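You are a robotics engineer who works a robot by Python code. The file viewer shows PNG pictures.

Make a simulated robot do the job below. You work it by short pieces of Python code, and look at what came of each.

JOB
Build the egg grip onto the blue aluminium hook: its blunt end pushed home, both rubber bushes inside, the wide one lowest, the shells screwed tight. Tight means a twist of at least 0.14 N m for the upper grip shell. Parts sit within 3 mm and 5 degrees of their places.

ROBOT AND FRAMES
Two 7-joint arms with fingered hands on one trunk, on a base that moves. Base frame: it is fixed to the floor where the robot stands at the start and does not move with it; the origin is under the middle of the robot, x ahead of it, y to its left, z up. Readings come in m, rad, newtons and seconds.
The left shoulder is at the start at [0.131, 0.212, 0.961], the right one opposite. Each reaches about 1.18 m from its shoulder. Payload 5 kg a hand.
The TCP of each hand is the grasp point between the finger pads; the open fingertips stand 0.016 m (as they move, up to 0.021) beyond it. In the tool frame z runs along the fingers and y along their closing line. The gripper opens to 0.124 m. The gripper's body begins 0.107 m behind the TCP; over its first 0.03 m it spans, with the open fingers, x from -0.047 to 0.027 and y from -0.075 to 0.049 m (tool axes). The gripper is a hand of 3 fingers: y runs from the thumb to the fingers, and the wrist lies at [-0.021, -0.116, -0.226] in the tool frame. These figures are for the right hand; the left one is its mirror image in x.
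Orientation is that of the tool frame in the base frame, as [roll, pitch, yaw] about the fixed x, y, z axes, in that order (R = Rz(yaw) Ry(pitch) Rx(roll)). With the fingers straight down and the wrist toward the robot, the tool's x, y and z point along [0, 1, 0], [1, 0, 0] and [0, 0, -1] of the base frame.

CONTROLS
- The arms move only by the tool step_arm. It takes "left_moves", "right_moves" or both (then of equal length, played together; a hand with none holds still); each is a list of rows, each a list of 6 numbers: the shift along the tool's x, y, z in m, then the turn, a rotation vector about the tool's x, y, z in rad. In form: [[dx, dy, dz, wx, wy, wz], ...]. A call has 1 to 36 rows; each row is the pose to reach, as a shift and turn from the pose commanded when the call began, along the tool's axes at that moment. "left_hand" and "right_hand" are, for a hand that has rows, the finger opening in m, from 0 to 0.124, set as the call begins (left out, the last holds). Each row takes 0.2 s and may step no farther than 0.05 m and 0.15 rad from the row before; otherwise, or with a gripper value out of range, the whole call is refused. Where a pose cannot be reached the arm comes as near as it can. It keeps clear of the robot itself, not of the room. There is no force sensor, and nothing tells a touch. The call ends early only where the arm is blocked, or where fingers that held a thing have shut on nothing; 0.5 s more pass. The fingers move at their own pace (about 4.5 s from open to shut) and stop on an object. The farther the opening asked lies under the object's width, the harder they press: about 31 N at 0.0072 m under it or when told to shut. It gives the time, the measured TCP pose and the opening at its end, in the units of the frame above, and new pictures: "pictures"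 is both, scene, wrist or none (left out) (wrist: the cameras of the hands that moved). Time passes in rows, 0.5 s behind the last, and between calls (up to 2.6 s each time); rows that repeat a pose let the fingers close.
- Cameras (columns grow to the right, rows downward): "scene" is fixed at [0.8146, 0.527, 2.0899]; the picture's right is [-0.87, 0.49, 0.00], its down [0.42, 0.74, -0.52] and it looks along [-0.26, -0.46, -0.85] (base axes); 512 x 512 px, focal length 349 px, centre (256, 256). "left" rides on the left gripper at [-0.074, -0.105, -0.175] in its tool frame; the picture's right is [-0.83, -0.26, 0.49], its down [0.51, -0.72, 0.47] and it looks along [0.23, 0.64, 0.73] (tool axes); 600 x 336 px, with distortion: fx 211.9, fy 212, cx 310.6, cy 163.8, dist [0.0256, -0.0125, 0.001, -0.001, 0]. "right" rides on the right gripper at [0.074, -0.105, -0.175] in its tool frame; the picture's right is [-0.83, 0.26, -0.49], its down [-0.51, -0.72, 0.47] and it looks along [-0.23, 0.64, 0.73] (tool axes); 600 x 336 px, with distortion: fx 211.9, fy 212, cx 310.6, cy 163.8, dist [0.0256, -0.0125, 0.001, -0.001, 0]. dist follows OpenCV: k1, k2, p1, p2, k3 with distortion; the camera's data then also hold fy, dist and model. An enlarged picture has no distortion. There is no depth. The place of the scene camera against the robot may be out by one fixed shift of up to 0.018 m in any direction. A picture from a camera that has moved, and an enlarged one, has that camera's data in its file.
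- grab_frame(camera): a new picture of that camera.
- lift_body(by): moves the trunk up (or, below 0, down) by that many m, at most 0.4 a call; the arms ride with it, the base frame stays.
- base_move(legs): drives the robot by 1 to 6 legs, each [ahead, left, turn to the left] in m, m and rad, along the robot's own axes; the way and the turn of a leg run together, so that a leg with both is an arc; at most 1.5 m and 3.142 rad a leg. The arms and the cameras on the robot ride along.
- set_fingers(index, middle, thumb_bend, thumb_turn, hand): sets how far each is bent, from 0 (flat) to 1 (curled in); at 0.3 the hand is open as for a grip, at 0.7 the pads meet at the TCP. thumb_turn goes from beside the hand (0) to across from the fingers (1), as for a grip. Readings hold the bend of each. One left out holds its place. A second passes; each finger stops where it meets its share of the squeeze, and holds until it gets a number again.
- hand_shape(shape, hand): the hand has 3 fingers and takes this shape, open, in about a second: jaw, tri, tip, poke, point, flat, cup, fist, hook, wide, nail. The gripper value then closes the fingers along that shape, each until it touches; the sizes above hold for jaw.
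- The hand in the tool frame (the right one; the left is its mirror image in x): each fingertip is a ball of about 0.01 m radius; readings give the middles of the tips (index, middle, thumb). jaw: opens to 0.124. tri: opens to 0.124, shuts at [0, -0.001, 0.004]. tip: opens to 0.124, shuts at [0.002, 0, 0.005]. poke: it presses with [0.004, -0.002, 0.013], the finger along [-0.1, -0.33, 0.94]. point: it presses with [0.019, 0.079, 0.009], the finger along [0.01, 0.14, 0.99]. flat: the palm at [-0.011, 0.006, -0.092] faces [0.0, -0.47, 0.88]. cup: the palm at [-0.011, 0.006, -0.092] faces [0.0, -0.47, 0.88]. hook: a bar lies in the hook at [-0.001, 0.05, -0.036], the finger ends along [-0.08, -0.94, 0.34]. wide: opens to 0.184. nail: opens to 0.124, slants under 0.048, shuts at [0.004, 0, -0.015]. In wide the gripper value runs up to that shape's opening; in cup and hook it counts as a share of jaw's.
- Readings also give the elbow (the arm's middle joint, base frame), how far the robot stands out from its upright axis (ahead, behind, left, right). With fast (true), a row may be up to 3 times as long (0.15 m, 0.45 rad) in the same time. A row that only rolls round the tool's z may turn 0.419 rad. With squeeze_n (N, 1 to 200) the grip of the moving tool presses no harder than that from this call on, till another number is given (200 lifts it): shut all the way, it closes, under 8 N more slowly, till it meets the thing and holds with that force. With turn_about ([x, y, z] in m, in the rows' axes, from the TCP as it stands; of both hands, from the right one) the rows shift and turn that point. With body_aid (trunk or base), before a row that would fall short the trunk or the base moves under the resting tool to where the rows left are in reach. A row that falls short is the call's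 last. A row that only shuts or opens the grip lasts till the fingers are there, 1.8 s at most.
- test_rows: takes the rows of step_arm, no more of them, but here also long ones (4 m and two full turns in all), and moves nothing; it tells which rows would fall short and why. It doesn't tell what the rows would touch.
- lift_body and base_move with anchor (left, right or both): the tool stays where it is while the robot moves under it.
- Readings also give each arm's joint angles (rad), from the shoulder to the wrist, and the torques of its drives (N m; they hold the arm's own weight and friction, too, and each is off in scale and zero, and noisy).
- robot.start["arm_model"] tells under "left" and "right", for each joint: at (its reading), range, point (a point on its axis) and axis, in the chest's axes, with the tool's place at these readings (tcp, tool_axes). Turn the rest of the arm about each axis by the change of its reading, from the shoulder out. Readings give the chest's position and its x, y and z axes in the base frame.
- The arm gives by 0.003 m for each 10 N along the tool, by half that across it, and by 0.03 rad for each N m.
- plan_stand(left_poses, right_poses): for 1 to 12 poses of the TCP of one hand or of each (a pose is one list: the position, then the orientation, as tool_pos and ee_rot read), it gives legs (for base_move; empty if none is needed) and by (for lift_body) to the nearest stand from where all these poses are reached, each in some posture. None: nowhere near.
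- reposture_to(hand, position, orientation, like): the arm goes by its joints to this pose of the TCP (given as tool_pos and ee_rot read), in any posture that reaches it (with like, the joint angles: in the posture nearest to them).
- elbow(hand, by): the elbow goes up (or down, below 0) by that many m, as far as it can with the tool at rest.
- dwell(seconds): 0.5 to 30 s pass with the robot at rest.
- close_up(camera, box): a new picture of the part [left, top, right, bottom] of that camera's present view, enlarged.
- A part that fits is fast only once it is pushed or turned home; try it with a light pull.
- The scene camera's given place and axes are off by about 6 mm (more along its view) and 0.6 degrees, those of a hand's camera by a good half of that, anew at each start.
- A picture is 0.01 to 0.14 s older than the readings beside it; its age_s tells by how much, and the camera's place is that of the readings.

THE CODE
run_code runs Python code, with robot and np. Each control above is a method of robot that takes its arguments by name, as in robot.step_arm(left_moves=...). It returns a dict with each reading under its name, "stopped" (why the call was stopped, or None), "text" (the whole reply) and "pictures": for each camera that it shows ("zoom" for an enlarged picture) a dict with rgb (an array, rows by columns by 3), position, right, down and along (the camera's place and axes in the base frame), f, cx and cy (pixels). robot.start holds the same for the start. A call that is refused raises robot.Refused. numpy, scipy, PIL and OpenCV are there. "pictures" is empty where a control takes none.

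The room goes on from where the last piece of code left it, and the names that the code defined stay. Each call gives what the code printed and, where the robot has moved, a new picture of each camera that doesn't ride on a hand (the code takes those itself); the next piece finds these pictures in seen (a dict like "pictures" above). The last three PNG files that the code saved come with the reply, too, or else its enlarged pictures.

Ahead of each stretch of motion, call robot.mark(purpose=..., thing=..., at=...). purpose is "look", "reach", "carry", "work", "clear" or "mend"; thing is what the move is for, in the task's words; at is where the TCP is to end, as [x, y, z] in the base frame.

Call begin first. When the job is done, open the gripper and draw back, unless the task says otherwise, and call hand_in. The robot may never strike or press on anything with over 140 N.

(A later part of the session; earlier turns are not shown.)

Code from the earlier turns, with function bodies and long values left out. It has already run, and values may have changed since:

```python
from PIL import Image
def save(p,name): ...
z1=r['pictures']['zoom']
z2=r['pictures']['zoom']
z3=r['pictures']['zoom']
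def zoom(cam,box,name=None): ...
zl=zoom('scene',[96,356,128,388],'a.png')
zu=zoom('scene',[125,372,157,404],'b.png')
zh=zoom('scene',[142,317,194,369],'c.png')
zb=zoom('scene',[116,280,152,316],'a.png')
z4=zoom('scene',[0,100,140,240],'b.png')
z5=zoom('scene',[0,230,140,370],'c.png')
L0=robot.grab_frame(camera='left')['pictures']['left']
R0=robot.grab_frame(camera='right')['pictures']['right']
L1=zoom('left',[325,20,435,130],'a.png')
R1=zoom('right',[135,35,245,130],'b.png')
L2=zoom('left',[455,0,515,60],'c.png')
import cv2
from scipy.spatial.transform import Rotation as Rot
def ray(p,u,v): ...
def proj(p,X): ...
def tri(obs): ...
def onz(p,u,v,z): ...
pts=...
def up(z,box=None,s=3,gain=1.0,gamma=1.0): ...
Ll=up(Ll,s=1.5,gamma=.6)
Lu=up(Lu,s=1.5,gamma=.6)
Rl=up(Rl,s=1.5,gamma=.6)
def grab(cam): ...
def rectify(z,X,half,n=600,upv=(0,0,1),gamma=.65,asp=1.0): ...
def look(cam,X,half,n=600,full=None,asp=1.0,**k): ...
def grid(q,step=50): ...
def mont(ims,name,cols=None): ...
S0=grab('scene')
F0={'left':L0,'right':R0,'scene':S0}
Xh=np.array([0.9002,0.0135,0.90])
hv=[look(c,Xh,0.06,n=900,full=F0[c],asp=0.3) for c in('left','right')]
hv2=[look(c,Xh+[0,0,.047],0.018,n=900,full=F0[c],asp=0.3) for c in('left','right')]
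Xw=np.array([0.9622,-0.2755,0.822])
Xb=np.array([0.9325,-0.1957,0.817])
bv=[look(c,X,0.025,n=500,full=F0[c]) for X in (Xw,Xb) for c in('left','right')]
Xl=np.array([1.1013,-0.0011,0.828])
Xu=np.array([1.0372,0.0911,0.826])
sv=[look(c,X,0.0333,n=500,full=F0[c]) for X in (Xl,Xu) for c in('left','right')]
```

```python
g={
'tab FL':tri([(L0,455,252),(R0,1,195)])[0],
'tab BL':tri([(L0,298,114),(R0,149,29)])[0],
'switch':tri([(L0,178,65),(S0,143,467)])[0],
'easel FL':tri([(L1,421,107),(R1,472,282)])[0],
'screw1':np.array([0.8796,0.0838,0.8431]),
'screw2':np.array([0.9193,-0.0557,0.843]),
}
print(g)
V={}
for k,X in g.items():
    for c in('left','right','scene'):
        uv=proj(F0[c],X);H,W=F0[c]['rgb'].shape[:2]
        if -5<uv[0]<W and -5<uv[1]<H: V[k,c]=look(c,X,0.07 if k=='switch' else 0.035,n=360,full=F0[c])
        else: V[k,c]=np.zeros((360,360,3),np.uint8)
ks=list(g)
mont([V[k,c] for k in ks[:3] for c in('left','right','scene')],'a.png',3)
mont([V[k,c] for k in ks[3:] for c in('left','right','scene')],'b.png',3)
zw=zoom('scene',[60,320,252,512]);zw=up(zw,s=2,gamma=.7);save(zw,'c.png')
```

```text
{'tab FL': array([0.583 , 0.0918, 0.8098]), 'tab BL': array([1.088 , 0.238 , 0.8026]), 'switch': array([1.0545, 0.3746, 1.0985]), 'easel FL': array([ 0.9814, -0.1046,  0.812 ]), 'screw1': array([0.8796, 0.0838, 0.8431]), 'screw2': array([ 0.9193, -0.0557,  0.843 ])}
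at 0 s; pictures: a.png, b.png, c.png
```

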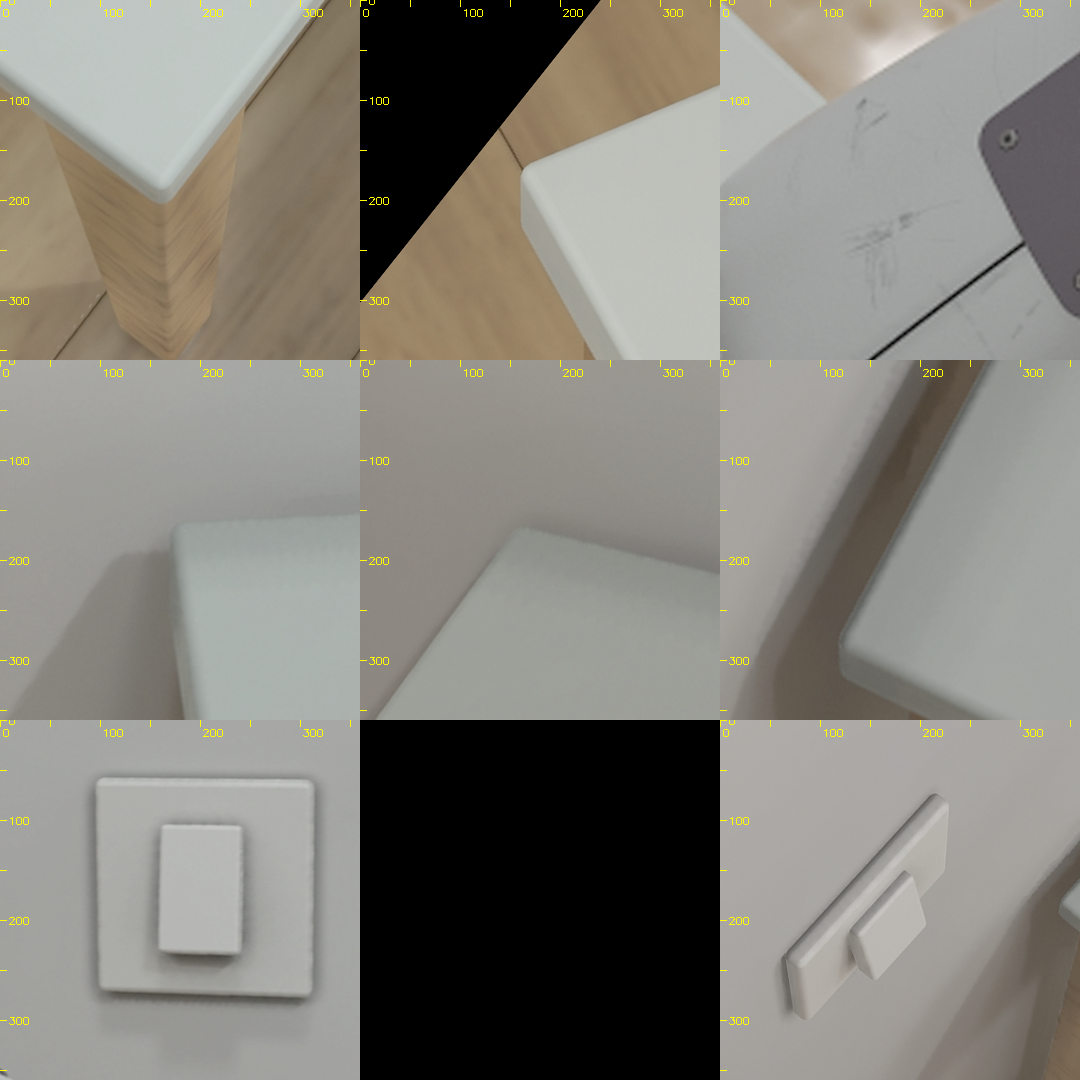

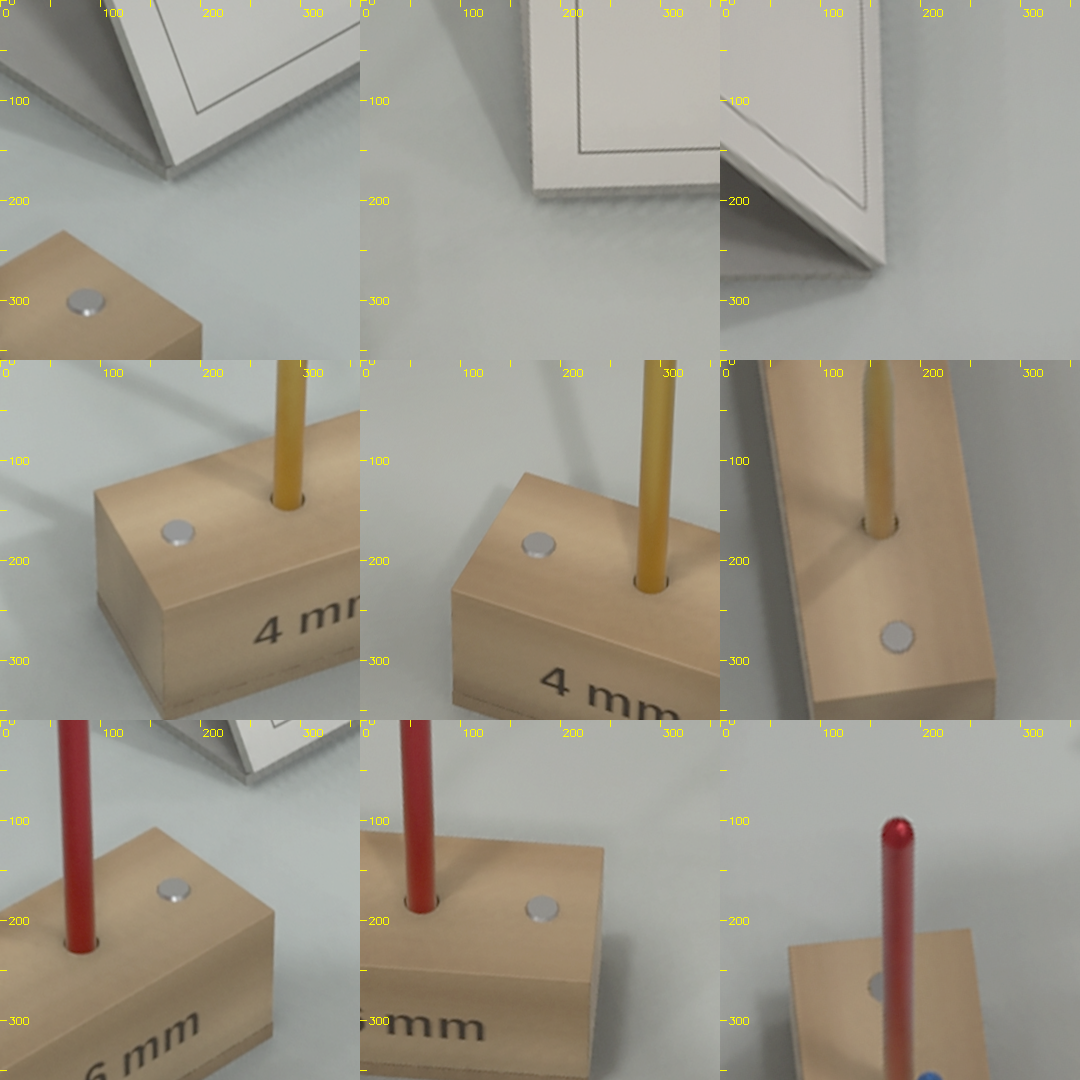

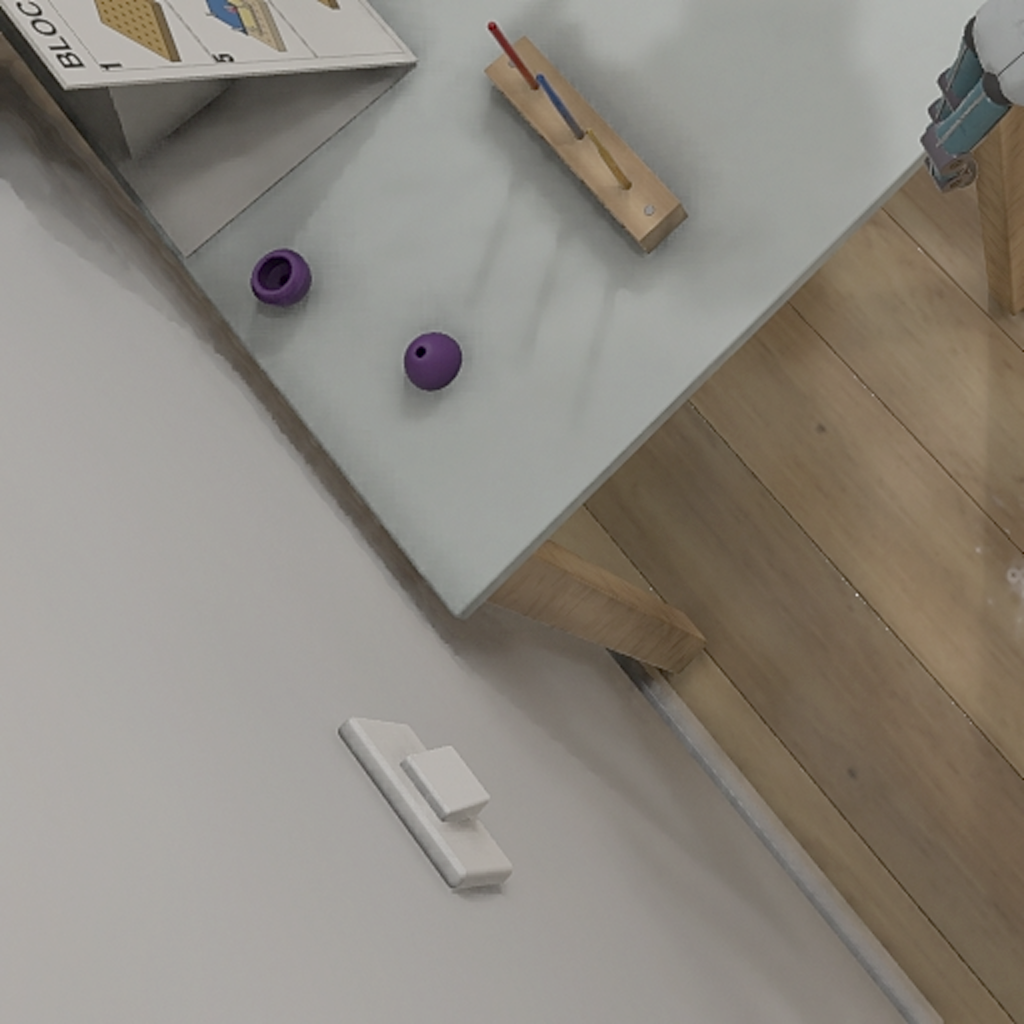

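```python
from scipy.optimize import least_squares
for z in (zl,zu,zh,zb,zw,z1,z2,z3,z4,z5,S0): z['cam']='scene'
for z in (L0,L1,L2): z['cam']='left'
for z in (R0,R1): z['cam']='right'
CAL={'left':np.zeros(6),'right':np.zeros(6),'scene':np.zeros(6)}
def camaxes(p):
    s=p.get('src',p); M=np.stack([s['right'],s['down'],s['along']],1); U,_,Vt=np.linalg.svd(M); return U@Vt
def cor(p,cal=None):
    c=(cal or CAL)[p['cam']]; M=camaxes(p); dR=Rot.from_rotvec(M@c[3:]).as_matrix()
    q=dict(p); q['position']=np.array(p['position'])+M@c[:3]
    for k in('right','down','along'): q[k]=dR@np.array(p[k])
    return q
OBS={
'blue top':[(hv2[0],101,140),(hv2[1],135,218),(zh,190,171)],
'blue base':[(hv[0],126,758),(hv[1],129,752),(zh,262.5,279)],
'white':[(bv[0],235,138),(bv[1],275,205),(zb,140,162)],
'black':[(bv[2],234.5,183),(bv[3],268.5,237),(zb,353,359)],
'lower':[(sv[0],236,125),(sv[1],264,156),(zl,249,245)],
'upper':[(sv[2],233,124),(sv[3],255,144),(zu,222,224)],
'tab FL':[(V['tab FL','left'],161,186),(V['tab FL','right'],166,170)],
'tab BL':[(V['tab BL','left'],175,163),(V['tab BL','right'],158,166),(V['tab BL','scene'],120,281)],
'sw1':[(V['switch','left'],162,106),(V['switch','scene'],136,211)],
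'sw2':[(V['switch','left'],240,232),(V['switch','scene'],205,203)],
'easel':[(V['easel FL','left'],197,113),(V['easel FL','right'],219,153),(V['easel FL','scene'],146,210)],
'screw1':[(V['screw1','left'],178,171),(V['screw1','right'],178.5,183),(V['screw1','scene'],177,276)],
'screw2':[(V['screw2','left'],173.5,168),(V['screw2','right'],182,187)],
'rk1':[(V['screw1','left'],94,131),(V['screw1','right'],166,112),(V['screw1','scene'],94,342)],
'rk2':[(V['screw1','left'],163,250),(V['screw1','right'],92,229),(V['screw1','scene'],276,319)],
'rk3':[(V['screw2','left'],156,106),(V['screw2','right'],244,128),(V['screw2','scene'],68,226)],
'rk4':[(V['screw2','left'],274,191),(V['screw2','right'],231,262),(V['screw2','scene'],250,208)],
'rk4b':[(V['screw2','left'],273,317),(V['screw2','right'],230,366)],
}
def bundle(OBS,extra=None,verbose=True):
    names=list(OBS); X0=np.array([tri([(cor(o[0]),o[1],o[2]) for o in OBS[n]])[0] for n in names])
    pre=[]
    for i,n in enumerate(names):
        for o in OBS[n]:
            p=o[0]; oo,d=ray(p,o[1],o[2]); pre.append((i,p['cam'],oo,d,camaxes(p),o[3] if len(o)>3 else 0.0005))
    def res(x):
        cal={'left':x[:6],'right':x[6:12],'scene':x[12:18]};X=x[18:].reshape(-1,3);r=[]
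        for i,cam,oo,d,M,s in pre:
            c=cal[cam];w=M@c[3:];d2=d+np.cross(w,d)+.5*np.cross(w,np.cross(w,d));r+=list(np.cross(X[i]-oo-M@c[:3],d2)/s)
        for k in('left','right'): r+=list(cal[k][:3]/0.002)+list(cal[k][3:]/0.004)
        r+=list(cal['scene'][:3]/0.010)+list(cal['scene'][3:]/0.007)
        if extra: r+=extra(dict(zip(names,X)))
        return np.array(r)
    s=least_squares(res,np.concatenate([CAL['left'],CAL['right'],CAL['scene'],X0.ravel()]),loss='soft_l1',x_scale=0.001)
    x=s.x; cal={'left':x[:6],'right':x[6:12],'scene':x[12:18]};P=dict(zip(names,x[18:].reshape(-1,3)))
    if verbose:
        print(cal,s.cost)
        for n in names: print(n,P[n],np.round(1000*np.array([np.linalg.norm(np.cross(P[n]-ray(cor(o[0],cal),o[1],o[2])[0],ray(cor(o[0],cal),o[1],o[2])[1])) for o in OBS[n]]),1))
    return cal,P
def extra(P):
    r=[(P['screw1'][2]-P['screw2'][2])/.0002]+[(P['rk1'][2]-P[k][2])/.0002 for k in('rk2','rk3','rk4','blue base')]
    zt=P['white'][2]-0.021
    r+=[(P['black'][2]-0.0117-zt)/.0005,(P['lower'][2]-0.033-zt)/.0007,(P['upper'][2]-0.0322-zt)/.0007,(P['tab FL'][2]-zt)/.001,(P['tab BL'][2]-zt)/.001]
    return r
CAL,P=bundle(OBS,extra)
zt=P['white'][2]-0.021;print(zt)
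e=P['tab BL']-P['tab FL'];e[2]=0;e/=np.linalg.norm(e);print(e,np.degrees(np.arctan2(e[1],e[0])))
for k in P: print(k,P[k]@e,P[k]@np.cross([0,0,1],e))
for uv in [(640,700),(900,1000),(190,285),(330,480),(160,270),(300,460),(430,615)]:
    print(uv,[round(onz(cor(zw),*uv,z)@e,4) for z in(0,0.08,zt)])
```

```text
{'left': array([ 0.0002,  0.0008, -0.0002, -0.0058, -0.0024,  0.004 ]), 'right': array([ 0.0002, -0.0007,  0.    ,  0.0004,  0.0054, -0.0044]), 'scene': array([-0.0123, -0.0059,  0.0043, -0.0003,  0.0004,  0.0075])} 9.278382222003081
blue top [0.9059 0.0147 0.9542] [0.2 0.2 0.5]
blue base [0.9068 0.0148 0.8336] [0.  0.2 0.3]
white [ 0.9721 -0.2821  0.8209] [0.2 0.1 0.2]
black [ 0.9416 -0.2     0.8115] [0.1 0.2 0.2]
lower [ 1.1169 -0.0003  0.8329] [0.1 0.1 0.2]
upper [1.0508 0.0951 0.8324] [0.1 0.1 0.1]
tab FL [0.583  0.097  0.7995] [0.1 0.2]
tab BL [1.0927 0.2437 0.7991] [0.2 0.1 0.2]
sw1 [1.0559 0.3842 1.1256] [0.5 0.5]
sw2 [1.0558 0.3522 1.078 ] [0.4 0.4]
easel [ 0.9934 -0.1129  0.8112] [0.1 0.2 0.2]
screw1 [0.8861 0.0857 0.8345] [0.  0.1 0.1]
screw2 [ 0.9267 -0.0563  0.8345] [0.1 0.1]
rk1 [0.9004 0.101  0.8336] [0.  0.1 0.1]
rk2 [0.866  0.0913 0.8336] [0.1 0.2 0.2]
rk3 [ 0.9472 -0.062   0.8335] [0.  0.3 0.2]
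rk4 [ 0.9128 -0.0717  0.8335] [0.3 0.3 0.1]
rk4b [ 0.9134 -0.072   0.7995] [0.4 0.5]
0.7998743962613495
[0.961  0.2765 0.    ] 16.049016900379147
blue top 0.8746519281754268 -0.2362847471492192
blue base 0.8755174135926022 -0.2364781675163374
white 0.856281386270265 -0.5398198228727744
black 0.8496413603146227 -0.4524923764852406
lower 1.0733091214517672 -0.3090307139413409
upper 1.0361542508358788 -0.1991360003294988
tab FL 0.5871411005623438 -0.0679257818896456
tab BL 1.1174588397771341 -0.06792578188964558
sw1 1.1209229808049936 0.07734148890742303
sw2 1.112005992160069 0.04660385917137819
easel 0.9234458033751278 -0.3831451180404223
screw1 0.8752333115204554 -0.1625681264884271
screw2 0.8750125426106427 -0.31027176559807984
rk1 0.8932159548212969 -0.15184228828843618
rk2 0.8575204355028047 -0.15165699334759594
rk3 0.893125329197051 -0.3213998964486383
rk4 0.8574245193985405 -0.32130489253330724
rk4b 0.8579402743585058 -0.3217257350447571
(640, 700) [np.float64(1.1506), np.float64(1.1422), np.float64(1.0668)]
(900, 1000) [np.float64(1.1389), np.float64(1.131), np.float64(1.0596)]
(190, 285) [np.float64(1.2386), np.float64(1.2268), np.float64(1.1212)]
(330, 480) [np.float64(1.2464), np.float64(1.2343), np.float64(1.126)]
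(160, 270) [np.float64(1.2526), np.float64(1.2404), np.float64(1.1298)]
(300, 460) [np.float64(1.257), np.float64(1.2445), np.float64(1.1325)]
(430, 615) [np.float64(1.2492), np.float64(1.237), np.float64(1.1277)]
at 0 s; pictures: none, as the robot has not moved
```

```python
A0=np.radians(16.05); ZT=0.800
eu=np.array([np.cos(A0),np.sin(A0),0]);ev=np.array([-np.sin(A0),np.cos(A0),0]);ez=np.array([0,0,1.])
def T(u,v,z): return u*eu+v*ev+z*ez
def Ti(X): return np.array([X@eu,X@ev,X[2]])
def ori(hand,psi,th):
    "psi: azimuth (table frame, deg) to which the hand leans; th: lean from vertical; index side up"
    a=np.radians(psi)+A0;t=np.radians(th);h=np.array([np.cos(a),np.sin(a),0])
    z=-(h*np.sin(t)+ez*np.cos(t));x=-h*np.cos(t)+ez*np.sin(t)
    if hand=='left':x=-x
    return np.stack([x,np.cross(z,x),z],1)
def rpy(R): return Rot.from_matrix(R).as_euler('xyz')
AM=robot.start['arm_model']
def rod(a,t):
    K=np.array([[0,-a[2],a[1]],[a[2],0,-a[0]],[-a[1],a[0],0]]);return np.eye(3)+np.sin(t)*K+(1-np.cos(t))*K@K
AMn={h:{k:np.array(v,float) for k,v in AM[h].items()} for h in AM}
for h in AMn: AMn[h]['axis']/=np.linalg.norm(AMn[h]['axis'],axis=1)[:,None]
def chest_of(r): return np.array(r['chest position']),np.array(r['chest axes']).T
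def fk(h,q,ch):
    m=AMn[h];R=ch[1].copy();t=ch[0].copy();ps=[];ax=[]
    for i in range(7):
        ps.append(R@m['point'][i]+t);ax.append(R@m['axis'][i])
        Ri=rod(m['axis'][i],q[i]-m['at'][i]);t=t+R@(m['point'][i]-Ri@m['point'][i]);R=R@Ri
    return R@m['tcp']+t,R@m['tool_axes'].T,np.array(ps),np.array(ax)
def jac(h,q,ch):
    p,R,ps,ax=fk(h,q,ch);return np.vstack([np.cross(ax,p-ps).T,ax.T])
def ik(h,p,R,q0,ch,it=60,k=0.05):
    q=np.array(q0,float);rg=AMn[h]['range'];mid=rg.mean(1);hw=(rg[:,1]-rg[:,0])/2
    for i in range(it):
        pp,RR,ps,ax=fk(h,q,ch);J=np.vstack([np.cross(ax,pp-ps).T,ax.T*.3])
        e=np.concatenate([p-pp,.3*Rot.from_matrix(R@RR.T).as_rotvec()])
        Ji=J.T@np.linalg.inv(J@J.T+1e-4*np.eye(6));s=(q-mid)/hw
        dq=Ji@e-(np.eye(7)-Ji@J)@(k*s**3*(i<it-5))
        q=np.clip(q+dq*min(1,.3/max(1e-9,abs(dq).max())),rg[:,0],rg[:,1])
    return q,np.linalg.norm(e)
ST=robot.start
print(fk('right',ST['right_joint angles'],chest_of(ST))[0])
# obstacles
print('easel top L',Ti(tri([(cor(R0),279,7),(cor(zw),66,87)])[0]))
print('easel top R',Ti(tri([(cor(R0),397,81),(cor(z1),21,109)])[0]))
W=T(0.71,-0.22,ZT)
LS=P['lower']*[1,1,0]+[0,0,ZT];US=P['upper']*[1,1,0]+[0,0,ZT];WB=P['white']*[1,1,0]+[0,0,ZT];BB=P['black']*[1,1,0]+[0,0,ZT];HK=P['blue base']*[1,1,0]+[0,0,ZT]
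RP=[(HK+.12*ez,ori('right',175,55)),(LS+.12*ez,ori('right',165,55)),(US+.015*ez,ori('right',-80,30)),(WB+.015*ez,ori('right',-90,30)),(W+.17*ez,ori('right',-90,30)),(W+.04*ez,ori('right',-10,30)),(W+.04*ez,ori('right',-130,30))]
LP=[(W+.017*ez,ori('left',70,55)),(LS+.017*ez,ori('left',95,45))]
pl=lambda L:[list(map(float,np.r_[p,rpy(R)])) for p,R in L]
print(robot.plan_stand(left_poses=pl(LP),right_poses=pl(RP))['text'])
print(robot.plan_stand(left_poses=pl(LP[:1]),right_poses=pl(RP))['text'])
q1=look('scene',T(0.72,-0.51,0.86),0.13,n=500);q2=look('right',T(0.72,-0.51,0.86),0.13,n=500)
mont([q1,q2],'a.png')
q3=look('scene',np.array([0.55,-0.29,1.27]),0.2,n=500);q4=look('scene',np.array([0.55,0.22,1.16]),0.2,n=500)
mont([q3,q4],'b.png')
save(up(zoom('scene',[220,160,440,440]),s=2,gamma=.7),'c.png')
```

```text
[ 0.6341 -0.2779  1.1286]
easel top L [ 1.0709 -0.377   1.0621]
easel top R [ 1.0654 -0.7876  1.0675]
legs: [[0.15, 0.0, 0.0]]
by: 0.1
legs: [[0.15, 0.0, 0.0]]
by: 0.1
at 0 s; pictures: scene, a.png, b.png, c.png
```

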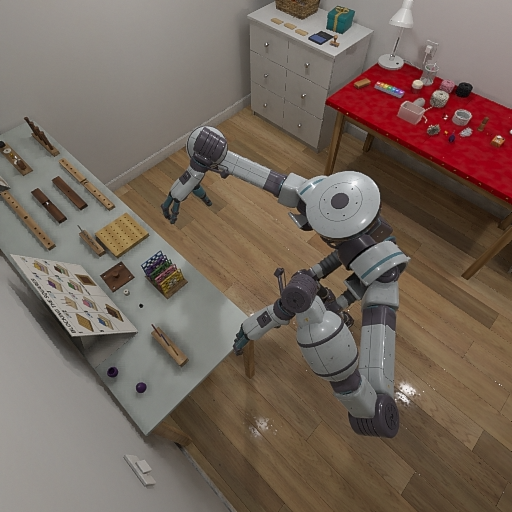

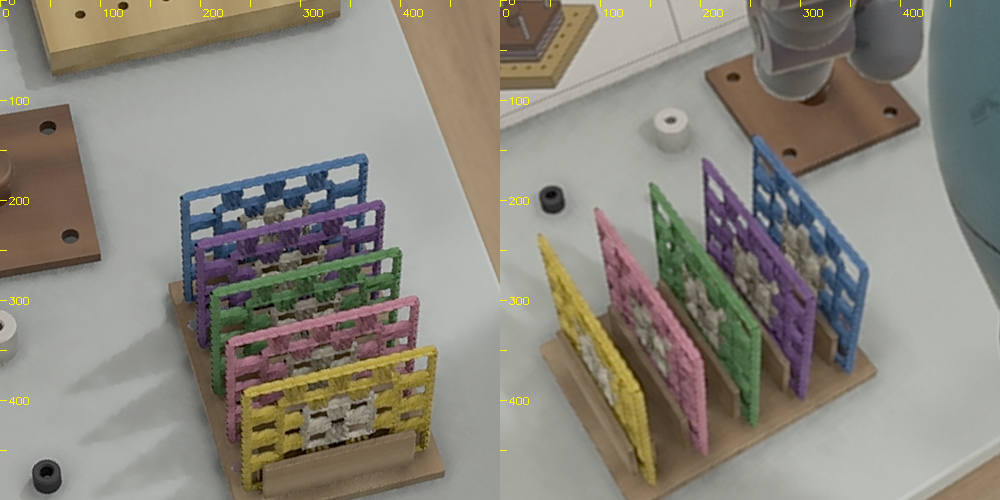

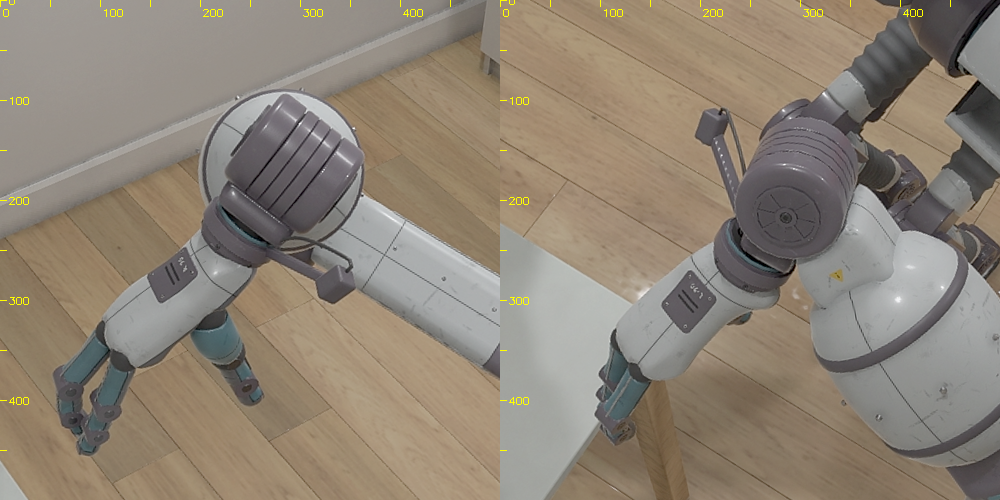

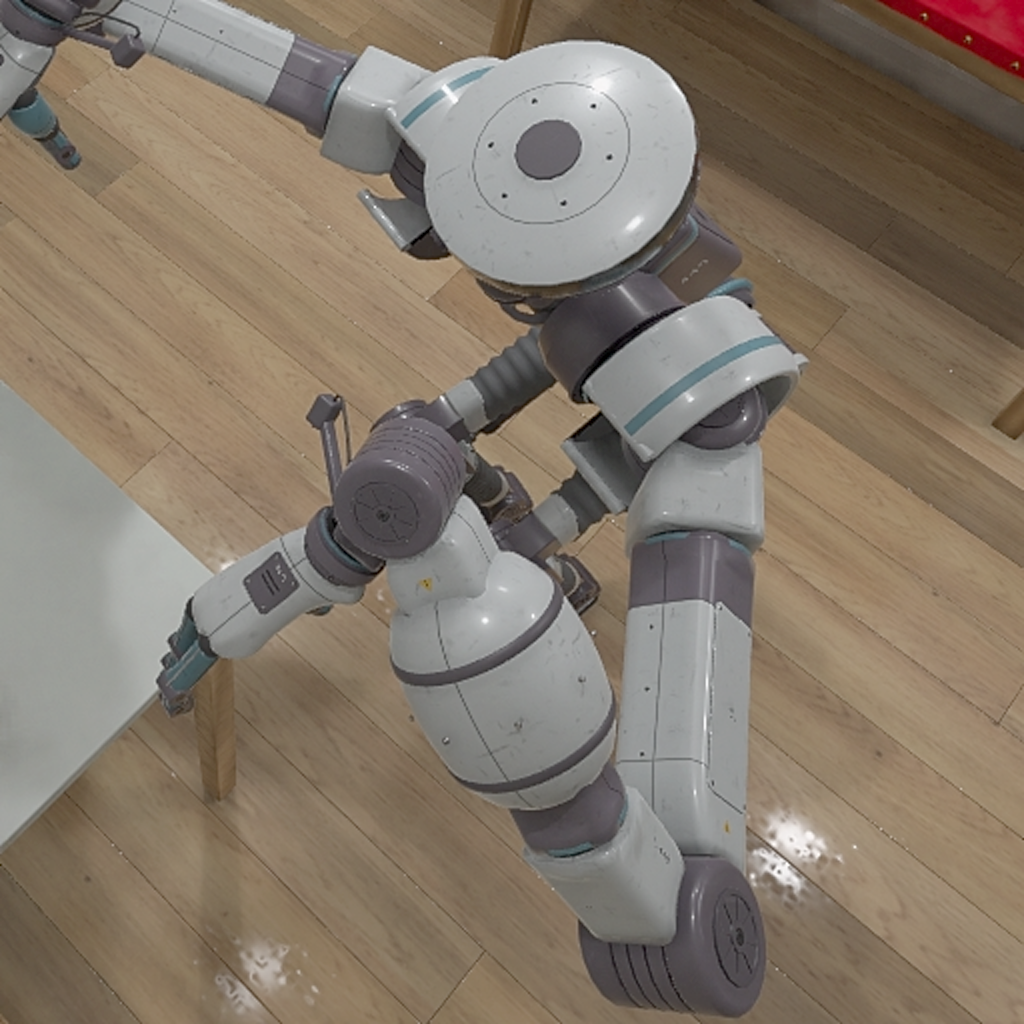

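```python
for n,a,b in [('yel far',(243,393),(41,236)),('yel near',(436,347),(136,388)),('blue far',(182,197),(256,137)),('blue near',(366,156),(366,266))]:
    X,e_=tri([(cor(q1),*a),(cor(q2),*b)]);print(n,Ti(X),e_)
print('lid',[Ti(onz(cor(z2),*uv,0.808)) for uv in[(60,152),(188,67),(266,162),(137,250)]],Ti(onz(cor(z2),150,140,0.835)))
def boxd(Q,lo,hi):
    d=np.maximum(np.array(lo)-Q,Q-np.array(hi));return np.linalg.norm(np.maximum(d,0),axis=1)+np.minimum(d.max(1),0)
def segd(Q,a,b):
    a=np.array(a);b=np.array(b);t=np.clip((Q-a)@(b-a)/((b-a)@(b-a)),0,1);return np.linalg.norm(Q-a-t[:,None]*(b-a),axis=1)
EXTRA={}
def obst(Xs):
    Q=np.stack([Xs@eu,Xs@ev,Xs[:,2]],1);o={}
    o['table']=boxd(Q,[.587,-1.6,.78],[1.118,-.068,.8]);o['wall']=1.135-Q[:,0]
    o['rack']=boxd(Q,[.857,-.322,.8],[.893,-.151,.834])
    o['red']=segd(Q,[.875,-.286,.8],[.875,-.286,.953])-.003;o['yel']=segd(Q,[.875,-.186,.8],[.875,-.186,.953])-.003
    o['squares']=boxd(Q,[.63,-.55,.8],[.765,-.41,.905])
    a=np.array([.155,0,.263]);Ln=np.linalg.norm(a);a/=Ln;n=np.array([a[2],0,-a[0]]);D=Q-[.915,0,.8]
    o['easel']=boxd(np.stack([D@a,Q[:,1],D@n],1),[0,-.79,0],[Ln,-.374,.006])
    o['lid']=boxd(Q,[.803,-.665,.8],[.905,-.57,.809]);o['knob']=segd(Q,[.853,-.617,.8],[.853,-.617,.826])-.015
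    o['switch']=boxd(Q,[1.11,.02,1.06],[1.14,.105,1.145])
    for k,(a_,b_,r_) in EXTRA.items(): o[k]=segd(Xs,a_,b_)-r_
    return o
def handsph(h,gap=0.04,shape='tip'):
    S=[];g=gap/2+.01
    def cap(a,b,r0,r1,n,name):
        for t in np.linspace(0,1,n): S.append((np.array(a)*(1-t)+np.array(b)*t,r0*(1-t)+r1*t,name))
    pip=0.026+gap*0.42
    cap([.005,g,.004],[.014,pip,-.055],.01,.013,6,'index');cap([.014,pip,-.055],[.008,.03,-.105],.013,.016,4,'index')
    if shape=='tip': cap([-.018,.03,-.105],[-.018,.035,-.04],.016,.013,5,'mid');cap([-.018,.035,-.04],[-.016,-.01,-.05],.013,.011,4,'mid')
    else: cap([-.016,g,.005],[-.018,pip,-.055],.01,.013,6,'mid');cap([-.018,pip,-.055],[-.018,.03,-.105],.013,.016,4,'mid')
    cap([0,-g,.003],[.004,-.03-gap*.25,-.06],.01,.016,6,'thumb');cap([.004,-.03-gap*.25,-.06],[.004,-.045,-.12],.018,.022,4,'thumb')
    for x in(-.022,.004): cap([x,.022,-.115],[x-.008,-.06,-.16],.025,.028,5,'palm')
    cap([-.021,-.06,-.152],[-.021,-.09,-.19],.036,.036,2,'cuff')
    cap([.074,-.108,-.183],[.074,-.108,-.183],.022,.022,1,'cam');cap([.074,-.108,-.19],[0,-.09,-.19],.014,.014,5,'cam')
    C=np.array([s[0] for s in S]);
    if h=='left':C[:,0]*=-1
    return C,np.array([s[1] for s in S]),[s[2] for s in S]
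def spheres(h,q,ch,gap=.04,shape='tip'):
    p,R,ps,ax=fk(h,q,ch);C,r,nm=handsph(h,gap,shape);C=list(C@R.T+p);r=list(r);nm=list(nm)
    w=ps[5];d=ps[4]-w;d/=np.linalg.norm(d)
    for s,rr in[(0,.056),(.06,.045),(.12,.068),(.16,.068),(.2,.055),(.26,.045),(.32,.048)]: C.append(w+s*d);r.append(rr);nm.append('fore%.2f'%s)
    C.append(ps[3]);r.append(.065);nm.append('elbow')
    for t in(.2,.4,.6,.8): C.append(ps[3]*(1-t)+ps[1]*t);r.append(.055);nm.append('upper')
    return np.array(C),np.array(r),nm
def clear(h,q,ch,gap=.04,shape='tip',n=3,skip=()):
    C,r,nm=spheres(h,q,ch,gap,shape);o=obst(C);L=[(round(float((d-r).min()),3),k,nm[int((d-r).argmin())]) for k,d in o.items() if k not in skip]
    return sorted(L)[:n]
def handhand(ql,qr,ch,gl=.035,gr=.04,shr='tip'):
    A,ra,na=spheres('left',ql,ch,gl);B,rb,nb=spheres('right',qr,ch,gr,shr);D=np.linalg.norm(A[:,None]-B[None],axis=2)-ra[:,None]-rb[None]
    i,j=np.unravel_index(D.argmin(),D.shape);return round(float(D[i,j]),3),na[i],nb[j]
def margin(h,q):
    rg=AMn[h]['range'];m=np.minimum(q-rg[:,0],rg[:,1]-q);return round(float(m.min()),2),int(m.argmin())
def mkchest(x,y,hd,lift):
    pit=np.radians(42.4)*max(0,1-lift/.38);cx=.116*max(0,1-lift/.45)
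    R=Rot.from_euler('ZY',[hd,pit]).as_matrix();return np.array([x+cx*np.cos(hd),y+cx*np.sin(hd),.974+lift]),R
def interp(p0,R0_,p1,R1_,n):
    w=Rot.from_matrix(R1_@R0_.T).as_rotvec()
    return [(p0+(p1-p0)*t,Rot.from_rotvec(w*t).as_matrix()@R0_) for t in np.linspace(0,1,n+1)[1:]]
def chain(h,poses,ch,q0=None):
    q=np.array(q0 if q0 is not None else ST[h+'_joint angles']);out=[]
    for p,R in poses:
        p0,R0_=fk(h,q,ch)[:2]
        for pp,RR in interp(p0,R0_,p,R,6): q,e=ik(h,pp,RR,q,ch,it=14)
        q,e=ik(h,p,R,q,ch,it=40);out.append((q,e))
    return out
RP=[(HK+.125*ez,ori('right',185,50)),(LS+.125*ez,ori('right',165,50)),(W+.125*ez,ori('right',230,50)),(WB+.015*ez,ori('right',-90,30)),(W+.17*ez,ori('right',-90,30)),(US+.015*ez,ori('right',-80,28)),(W+.04*ez,ori('right',-10,28)),(W+.04*ez,ori('right',-130,28))]
LP=[(LS+.017*ez,ori('left',95,45)),(W+.017*ez,ori('left',70,50))]
for stand in [(0.22,0.0,0.0,0.3),(0.28,0.0,0.28,0.3),(0.22,0.12,0.0,0.3),(0.25,0.08,0.1,0.38)]:
    ch=mkchest(*stand);print(stand)
    for h,PP in(('right',RP),('left',LP)):
        for q,e in chain(h,PP,ch): print(' ',h,np.round(q,2),round(e,4),margin(h,q),clear(h,q,ch,skip=('table',),n=2))
```

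```text
yel far [ 0.754  -0.4168  0.905 ] [0.0005 0.0005]
yel near [ 0.657  -0.4154  0.9088] [0.0001 0.0001]
blue far [ 0.7538 -0.537   0.9043] [0.0005 0.0005]
blue near [ 0.6572 -0.5356  0.9076] [0.0002 0.0002]
lid [array([ 0.8872, -0.687 ,  0.808 ]), array([ 0.7847, -0.6804,  0.808 ]), array([ 0.7917, -0.5761,  0.808 ]), array([ 0.8931, -0.5835,  0.808 ])] [ 0.8399 -0.6302  0.835 ]
(0.22, 0.0, 0.0, 0.3)
  right [ 1.78  0.3  -2.14  2.06 -2.58  1.77  0.31] 0.0 (0.24, 5) [(0.001, 'red', 'index'), (0.007, 'yel', 'thumb')]
  right [ 1.78  0.1  -2.14  1.37 -2.3   1.58  0.19] 0.0 (0.42, 2) [(0.02, 'easel', 'index'), (0.042, 'wall', 'thumb')]
  right [ 1.63  0.84 -2.17  2.51 -2.86  1.3  -0.26] 0.1491 (0.0, 3) [(0.064, 'squares', 'palm'), (0.176, 'rack', 'index')]
  right [ 1.    1.02 -1.12  1.53 -1.45  0.66 -3.  ] 0.0145 (0.0, 6) [(0.019, 'knob', 'mid'), (0.019, 'lid', 'mid')]
  right [ 1.1   0.98 -1.2   2.38 -2.31  0.98 -1.83] 0.0 (0.13, 3) [(0.124, 'red', 'mid'), (0.125, 'yel', 'index')]
  right [ 1.34  0.42 -1.51  1.27 -1.7   0.6  -2.67] 0.0 (0.33, 6) [(0.029, 'easel', 'fore0.00'), (0.039, 'wall', 'palm')]
  right [ 0.85  0.49 -0.85  1.69 -1.54  1.62 -3.  ] 0.2155 (0.0, 6) [(0.019, 'squares', 'fore0.16'), (0.034, 'red', 'palm')]
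  right [ 1.26  0.77 -1.78  2.38 -2.86  1.47 -0.79] 0.0478 (0.0, 4) [(0.096, 'squares', 'palm'), (0.132, 'rack', 'index')]
  left [ 0.95  0.47 -1.01  1.43  0.41 -0.71  1.61] 0.0 (0.87, 1) [(0.009, 'wall', 'index'), (0.02, 'yel', 'fore0.00')]
  left [ 0.4   0.82 -0.86  2.19  0.49 -0.63  1.36] 0.0 (0.33, 3) [(0.077, 'rack', 'palm'), (0.093, 'yel', 'palm')]
(0.28, 0.0, 0.28, 0.3)
  right [ 1.86  0.5  -2.31  2.3  -2.49  1.91  0.6 ] 0.0 (0.1, 5) [(0.001, 'red', 'index'), (0.007, 'yel', 'thumb')]
  right [ 1.86  0.46 -2.23  1.74 -2.27  1.72  0.41] 0.0 (0.28, 5) [(0.02, 'easel', 'index'), (0.042, 'wall', 'thumb')]
  right [ 1.9   0.85 -2.57  2.51 -2.86  1.66  0.2 ] 0.2116 (0.0, 2) [(0.019, 'squares', 'mid'), (0.066, 'rack', 'index')]
  right [ 0.75  1.51 -1.16  1.81 -1.16  0.3  -3.  ] 0.0429 (0.0, 6) [(0.018, 'lid', 'mid'), (0.02, 'knob', 'mid')]
  right [ 0.71  1.4  -0.93  2.51 -2.53  0.91 -1.55] 0.0974 (0.0, 3) [(0.058, 'red', 'index'), (0.103, 'squares', 'mid')]
  right [ 1.14  0.85 -1.32  1.66 -2.04  0.62 -2.32] 0.0 (0.69, 6) [(0.029, 'easel', 'fore0.00'), (0.039, 'wall', 'palm')]
  right [ 0.5   0.79 -0.55  2.02 -1.53  1.51 -3.  ] 0.1801 (0.0, 6) [(0.02, 'squares', 'fore0.16'), (0.038, 'red', 'palm')]
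  right [ 1.23  1.   -1.94  2.51 -2.86  1.67 -0.54] 0.1178 (0.0, 3) [(0.066, 'squares', 'palm'), (0.132, 'rack', 'index')]
  left [ 0.98  0.24 -1.16  1.43  0.4  -0.73  1.56] 0.0 (0.64, 1) [(0.009, 'wall', 'index'), (0.02, 'yel', 'fore0.00')]
  left [ 0.54  0.65 -1.09  2.18  0.54 -0.7   1.21] 0.0 (0.33, 3) [(0.077, 'rack', 'palm'), (0.093, 'yel', 'palm')]
(0.22, 0.12, 0.0, 0.3)
  right [ 1.64  0.65 -2.02  2.18 -2.83  1.74  0.09] 0.0 (0.03, 4) [(0.001, 'red', 'index'), (0.007, 'yel', 'thumb')]
  right [ 1.76  0.35 -2.1   1.53 -2.45  1.57  0.14] 0.0 (0.41, 4) [(0.02, 'easel', 'index'), (0.042, 'wall', 'thumb')]
  right [ 0.25  1.13 -0.65  2.51 -2.86  0.91 -1.07] 0.0649 (0.0, 4) [(0.099, 'squares', 'palm'), (0.147, 'yel', 'index')]
  right [ 0.66  0.9  -0.46  1.36 -1.54  1.03 -3.  ] 0.0952 (0.0, 6) [(0.018, 'easel', 'index'), (0.018, 'lid', 'mid')]
  right [ 0.74  1.21 -0.79  2.37 -2.04  0.87 -2.18] 0.0 (0.14, 3) [(0.124, 'red', 'mid'), (0.125, 'yel', 'index')]
  right [ 1.21  0.58 -1.3   1.32 -1.64  0.71 -2.9 ] 0.0 (0.11, 6) [(0.029, 'easel', 'fore0.00'), (0.039, 'wall', 'palm')]
  right [ 0.72  0.58 -0.63  1.7  -1.54  1.78 -3.  ] 0.2544 (0.0, 6) [(0.014, 'squares', 'fore0.16'), (0.03, 'red', 'palm')]
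  right [ 0.39  0.96 -0.81  2.43 -2.86  1.29 -1.39] 0.0494 (0.0, 4) [(0.107, 'squares', 'palm'), (0.128, 'rack', 'index')]
  left [ 0.97  0.28 -1.04  1.34  0.27 -0.78  1.7 ] 0.0 (0.68, 1) [(0.009, 'wall', 'index'), (0.02, 'yel', 'fore0.00')]
  left [ 0.44  0.55 -0.93  2.13  0.31 -0.81  1.4 ] 0.0 (0.38, 3) [(0.077, 'rack', 'palm'), (0.093, 'yel', 'palm')]
(0.25, 0.08, 0.1, 0.38)
  right [ 1.47  0.56 -2.21  2.1  -2.82  1.76  0.32] 0.0 (0.04, 4) [(0.001, 'red', 'index'), (0.007, 'yel', 'thumb')]
  right [ 1.52  0.35 -2.17  1.48 -2.46  1.57  0.27] 0.0 (0.4, 2) [(0.02, 'easel', 'index'), (0.042, 'wall', 'thumb')]
  right [ 0.99  1.22 -1.89  2.51 -2.86  1.12 -0.4 ] 0.2408 (0.0, 3) [(0.101, 'squares', 'palm'), (0.236, 'rack', 'index')]
  right [ 0.29  0.91 -0.37  1.38 -1.54  0.89 -3.  ] 0.1053 (0.0, 6) [(0.018, 'easel', 'index'), (0.018, 'lid', 'mid')]
  right [ 0.3   1.19 -0.72  2.37 -2.33  0.79 -2.06] 0.0 (0.14, 3) [(0.124, 'red', 'mid'), (0.125, 'yel', 'index')]
  right [ 0.97  0.62 -1.34  1.29 -1.69  0.57 -2.86] 0.0 (0.14, 6) [(0.029, 'easel', 'fore0.00'), (0.039, 'wall', 'palm')]
  right [ 0.5   0.66 -0.73  1.67 -1.55  1.57 -3.  ] 0.2736 (0.0, 6) [(0.027, 'red', 'palm'), (0.03, 'yel', 'palm')]
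  right [ 0.04  0.89 -0.78  2.36 -2.86  1.25 -1.32] 0.1299 (0.0, 4) [(0.126, 'squares', 'palm'), (0.157, 'rack', 'index')]
  left [ 0.78  0.21 -1.11  1.18  0.25 -0.6   1.67] 0.0 (0.61, 1) [(0.009, 'wall', 'index'), (0.02, 'yel', 'fore0.00')]
  left [ 0.28  0.56 -1.03  1.98  0.35 -0.6   1.31] 0.0 (0.53, 3) [(0.077, 'rack', 'palm'), (0.093, 'yel', 'palm')]
at 0 s; pictures: none, as the robot has not moved
```

```python
for n,a,b in [('plate TL front',(100,62),(82,247)),('plate TR front',(311,64),(228,84)),('plate BL front',(102,271),(88,299)),('plate TL back',(97,58),(66,238)),('plate TR back',(314,60),(213,74))]:
    X,e_=tri([(cor(V['switch','left']),*a),(cor(V['switch','scene']),*b)]);print(n,Ti(X),e_)
W=T(0.71,-0.21,ZT)
RP=[(HK+.112*ez,ori('right',183,80)),(W+.11*ez,ori('right',250,80)),(WB+.015*ez,ori('right',-90,30)),(W+.17*ez,ori('right',-90,30)),(US+.015*ez,ori('right',-80,28)),(W+.04*ez,ori('right',-10,28)),(W+.04*ez,ori('right',-130,28))]
LP=[(LS+.017*ez,ori('left',97,50)),(W+.017*ez,ori('left',90,50)),(W+.017*ez,ori('left',55,50))]
for stand in [(0.15,0.0,0.0,0.3),(0.15,0.0,0.0,0.38),(0.16,-0.1,0.15,0.3),(0.17,-0.15,0.28,0.3),(0.17,-0.15,0.28,0.38)]:
    ch=mkchest(*stand);print(stand)
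    for h,PP in(('right',RP),('left',LP)):
        for q,e in chain(h,PP,ch,q0=[.6,.6,-1,1.9,.4,-.7,1.3]): print(' ',h,np.round(q,2),round(e,4),margin(h,q),clear(h,q,ch,skip=('table',),n=2))
```

```text
plate TL front [1.1238 0.1032 1.1421] [0.0004 0.0004]
plate TR front [1.1245 0.0202 1.142 ] [0. 0.]
plate BL front [1.1246 0.1036 1.0579] [0.0001 0.0001]
plate TL back [1.1301 0.1053 1.1432] [0.0002 0.0002]
plate TR back [1.1313 0.0203 1.1427] [0.0007 0.0007]
(0.15, 0.0, 0.0, 0.3)
  right [ 0.22 -0.15 -0.45  1.83 -1.15 -0.89  2.41] 0.0 (0.25, 1) [(0.004, 'red', 'index'), (0.007, 'yel', 'thumb')]
  right [ 0.38  0.83 -0.76  2.08  0.56 -0.17  1.64] 0.0 (0.43, 3) [(0.045, 'squares', 'palm'), (0.125, 'yel', 'index')]
  right [ 1.85  0.76 -2.46  1.31  0.14  0.37  2.23] 0.0 (0.1, 2) [(0.019, 'knob', 'mid'), (0.019, 'lid', 'mid')]
  right [ 1.68  0.93 -1.81  2.22  0.86 -0.69  1.51] 0.0 (0.29, 3) [(0.123, 'yel', 'index'), (0.127, 'red', 'mid')]
  right [ 1.25  0.27 -1.23  0.96  1.46 -0.75  0.17] 0.0 (0.67, 1) [(0.029, 'easel', 'fore0.00'), (0.039, 'wall', 'palm')]
  right [ 1.09  0.52 -1.13  1.51  1.8  -1.46 -0.68] 0.0 (0.54, 5) [(0.046, 'red', 'palm'), (0.049, 'squares', 'fore0.16')]
  right [ 0.49  0.53 -0.82  2.24  0.05 -1.48  1.57] 0.0 (0.28, 3) [(0.107, 'squares', 'palm'), (0.11, 'rack', 'index')]
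  left [ 0.89  0.28 -0.72  1.19  0.47 -0.62  1.3 ] 0.0 (0.68, 1) [(0.01, 'wall', 'index'), (0.018, 'yel', 'fore0.00')]
  left [ 0.19  0.51 -0.57  2.16  0.19 -0.87  1.42] 0.0 (0.35, 3) [(0.095, 'rack', 'index'), (0.107, 'yel', 'index')]
  left [ 0.62  0.79 -0.91  1.93  1.22 -0.6   0.66] 0.0 (0.58, 3) [(0.057, 'rack', 'palm'), (0.072, 'yel', 'palm')]
(0.15, 0.0, 0.0, 0.38)
  right [ 0.07 -0.14 -0.42  1.63 -1.29 -0.8   2.64] 0.0 (0.26, 1) [(0.004, 'red', 'index'), (0.007, 'yel', 'thumb')]
  right [ 0.27  0.79 -0.9   1.89  0.39  0.    1.78] 0.0 (0.63, 3) [(0.045, 'squares', 'palm'), (0.125, 'yel', 'index')]
  right [ 1.43  0.72 -2.24  1.09 -0.01  0.43  2.26] 0.0 (0.33, 2) [(0.019, 'knob', 'mid'), (0.019, 'lid', 'mid')]
  right [ 1.39  0.88 -1.82  2.1   0.72 -0.6   1.52] 0.0 (0.41, 3) [(0.123, 'yel', 'index'), (0.127, 'red', 'mid')]
  right [ 1.04  0.11 -1.13  0.63  1.56 -0.72 -0.14] 0.0 (0.51, 1) [(0.029, 'easel', 'fore0.00'), (0.039, 'wall', 'palm')]
  right [ 0.86  0.44 -1.11  1.33  1.72 -1.47 -0.82] 0.0 (0.54, 5) [(0.046, 'red', 'palm'), (0.062, 'yel', 'palm')]
  right [ 0.18  0.43 -0.72  2.07 -0.05 -1.29  1.45] 0.0 (0.44, 3) [(0.107, 'squares', 'palm'), (0.11, 'rack', 'index')]
  left [ 0.77  0.22 -0.79  0.91  0.56 -0.41  1.22] 0.0 (0.62, 1) [(0.01, 'wall', 'index'), (0.018, 'yel', 'fore0.00')]
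  left [ 0.02  0.47 -0.58  1.97  0.17 -0.69  1.37] 0.0 (0.54, 3) [(0.095, 'rack', 'index'), (0.107, 'yel', 'index')]
  left [ 0.56  0.77 -1.11  1.74  1.39 -0.42  0.47] 0.0 (0.77, 3) [(0.057, 'rack', 'palm'), (0.072, 'yel', 'palm')]
(0.16, -0.1, 0.15, 0.3)
  right [ 0.26 -0.14 -0.51  1.78 -1.26 -1.07  2.53] 0.0 (0.26, 1) [(0.004, 'red', 'index'), (0.007, 'yel', 'thumb')]
  right [ 0.19  0.65 -0.58  2.15  0.3  -0.33  1.72] 0.0 (0.37, 3) [(0.045, 'squares', 'palm'), (0.125, 'yel', 'index')]
  right [ 1.09  1.04 -1.25  1.52  1.61 -0.56  0.3 ] 0.0 (0.99, 3) [(0.019, 'knob', 'mid'), (0.019, 'lid', 'mid')]
  right [ 1.04  0.83 -1.09  2.27  0.74 -1.12  1.39] 0.0 (0.24, 3) [(0.123, 'yel', 'index'), (0.127, 'red', 'mid')]
  right [ 1.16  0.3  -1.06  1.05  1.2  -0.79  0.38] 0.0 (0.71, 1) [(0.029, 'easel', 'fore0.00'), (0.039, 'wall', 'palm')]
  right [ 1.04  0.54 -1.07  1.58  1.74 -1.38 -0.54] 0.0 (0.62, 5) [(0.043, 'squares', 'fore0.16'), (0.046, 'red', 'palm')]
  right [ 0.42  0.39 -0.78  2.23 -0.12 -1.6   1.58] 0.0 (0.29, 3) [(0.107, 'squares', 'palm'), (0.11, 'rack', 'index')]
  left [ 0.97  0.28 -0.85  1.12  0.72 -0.55  1.12] 0.0 (0.68, 1) [(0.01, 'wall', 'index'), (0.018, 'yel', 'fore0.00')]
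  left [ 0.28  0.65 -0.63  2.13  0.41 -0.76  1.33] 0.0 (0.38, 3) [(0.095, 'rack', 'index'), (0.107, 'yel', 'index')]
  left [ 0.68  0.8  -0.92  1.86  1.51 -0.67  0.35] 0.0 (0.65, 3) [(0.057, 'rack', 'palm'), (0.072, 'yel', 'palm')]
(0.17, -0.15, 0.28, 0.3)
  right [ 0.27 -0.13 -0.48  1.78 -1.3  -1.16  2.56] 0.0 (0.28, 1) [(0.004, 'red', 'index'), (0.007, 'yel', 'thumb')]
  right [ 0.07  0.57 -0.46  2.19  0.15 -0.39  1.78] 0.0 (0.32, 3) [(0.045, 'squares', 'palm'), (0.125, 'yel', 'index')]
  right [ 0.94  1.16 -1.13  1.65  1.44 -0.51  0.52] 0.0 (0.86, 3) [(0.019, 'knob', 'mid'), (0.019, 'lid', 'mid')]
  right [ 0.95  0.84 -1.    2.32  0.66 -1.22  1.47] 0.0 (0.19, 3) [(0.123, 'yel', 'index'), (0.127, 'red', 'mid')]
  right [ 1.11  0.41 -1.02  1.15  1.1  -0.79  0.52] 0.0 (0.81, 1) [(0.029, 'easel', 'fore0.00'), (0.039, 'wall', 'palm')]
  right [ 0.99  0.62 -1.03  1.64  1.71 -1.32 -0.45] 0.0 (0.69, 5) [(0.042, 'squares', 'fore0.16'), (0.046, 'red', 'palm')]
  right [ 0.36  0.35 -0.72  2.24 -0.22 -1.66  1.59] 0.0 (0.27, 3) [(0.107, 'squares', 'palm'), (0.11, 'rack', 'index')]
  left [ 1.04  0.21 -0.95  1.02  0.9  -0.51  0.97] 0.0 (0.61, 1) [(0.01, 'wall', 'index'), (0.018, 'yel', 'fore0.00')]
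  left [ 0.4   0.69 -0.75  2.08  0.55 -0.7   1.25] 0.0 (0.43, 3) [(0.095, 'rack', 'index'), (0.107, 'yel', 'index')]
  left [ 0.72  0.72 -0.93  1.79  1.6  -0.78  0.21] 0.0 (0.72, 3) [(0.057, 'rack', 'palm'), (0.072, 'yel', 'palm')]
(0.17, -0.15, 0.28, 0.38)
  right [ 0.13 -0.11 -0.47  1.58 -1.36 -1.12  2.77] 0.0 (0.23, 6) [(0.004, 'red', 'index'), (0.007, 'yel', 'thumb')]
  right [-0.07  0.56 -0.53  1.99  0.02 -0.21  1.88] 0.0 (0.52, 3) [(0.045, 'squares', 'palm'), (0.125, 'yel', 'index')]
  right [ 1.55  0.95 -2.39  1.47  0.78  0.1   1.58] 0.0 (0.17, 2) [(0.019, 'knob', 'mid'), (0.019, 'lid', 'mid')]
  right [ 0.87  0.88 -1.25  2.2   0.53 -1.01  1.57] 0.0 (0.31, 3) [(0.123, 'yel', 'index'), (0.127, 'red', 'mid')]
  right [ 0.96  0.32 -1.11  0.9   1.26 -0.64  0.33] 0.0 (0.72, 1) [(0.029, 'easel', 'fore0.00'), (0.039, 'wall', 'palm')]
  right [ 0.77  0.54 -1.03  1.47  1.67 -1.3  -0.6 ] 0.0 (0.71, 5) [(0.046, 'red', 'palm'), (0.059, 'squares', 'fore0.12')]
  right [ 0.09  0.28 -0.64  2.08 -0.3  -1.43  1.54] 0.0 (0.44, 3) [(0.107, 'squares', 'palm'), (0.11, 'rack', 'index')]
  left [ 0.92  0.1  -1.03  0.68  1.31 -0.33  0.56] 0.0 (0.5, 1) [(0.01, 'wall', 'index'), (0.018, 'yel', 'fore0.00')]
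  left [ 0.25  0.65 -0.81  1.89  0.56 -0.54  1.18] 0.0 (0.62, 3) [(0.095, 'rack', 'index'), (0.107, 'yel', 'index')]
  left [ 0.55  0.65 -0.98  1.59  1.7  -0.74 -0.01] 0.0 (0.92, 3) [(0.057, 'rack', 'palm'), (0.072, 'yel', 'palm')]
at 0 s; pictures: none, as the robot has not moved
```

```python
robot.mark(purpose='reach',thing='blue aluminium hook and lower grip shell',at=[float(x) for x in HK+.112*ez])
ST=robot.lift_body(by=0.28,anchor='both');print(ST['text'])
```

```text
clock: 4.7
left_tool_pos: [0.6404, 0.1989, 1.0221]
left_ee_rot: [-3.141, 0.0, 1.572]
left_finger_gap: 0.1236
left_shape: jaw
left_bend: [0.3, 0.3, 0.3, 0.97]
left_fingertips: [[-0.0083, 0.0705, 0.004], [0.0159, 0.071, 0.0054], [0.0004, -0.0721, 0.0019]]
left_joint angles: [1.611, 1.026, -1.059, 2.274, 0.901, -1.543, 1.115]
left_joint torques: [36.01, 6.69, 24.6, 1.0, -0.6, 0.4, -0.41]
left_elbow: [0.3268, 0.6064, 1.1439]
right_tool_pos: [0.6352, -0.2793, 1.1278]
right_ee_rot: [-3.141, -0.001, 1.571]
right_finger_gap: 0.1236
right_shape: jaw
right_bend: [0.3, 0.3, 0.3, 0.97]
right_fingertips: [[0.0087, 0.0715, 0.0041], [-0.0155, 0.0722, 0.0054], [-0.0007, -0.0722, 0.0025]]
right_joint angles: [1.859, 1.196, -1.08, 2.231, -1.97, 1.51, -2.168]
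right_joint torques: [24.55, 5.38, 18.18, -0.62, -0.41, -0.67, 0.28]
right_elbow: [0.2769, -0.648, 1.2239]
trunk travel left (down, up): [-0.436, 0.128]
robot x, y, heading: [-0.0022, 0.0015, -0.002]
stands out: [0.736, 0.26, 0.691, 0.733]
chest position: [0.0538, -0.0001, 1.2511]
chest axes: [[0.8912, 0.0, -0.4535], [0.0, 1.0, 0.0], [0.4535, 0.0, 0.8912]]
at 5 s; pictures: scene
```

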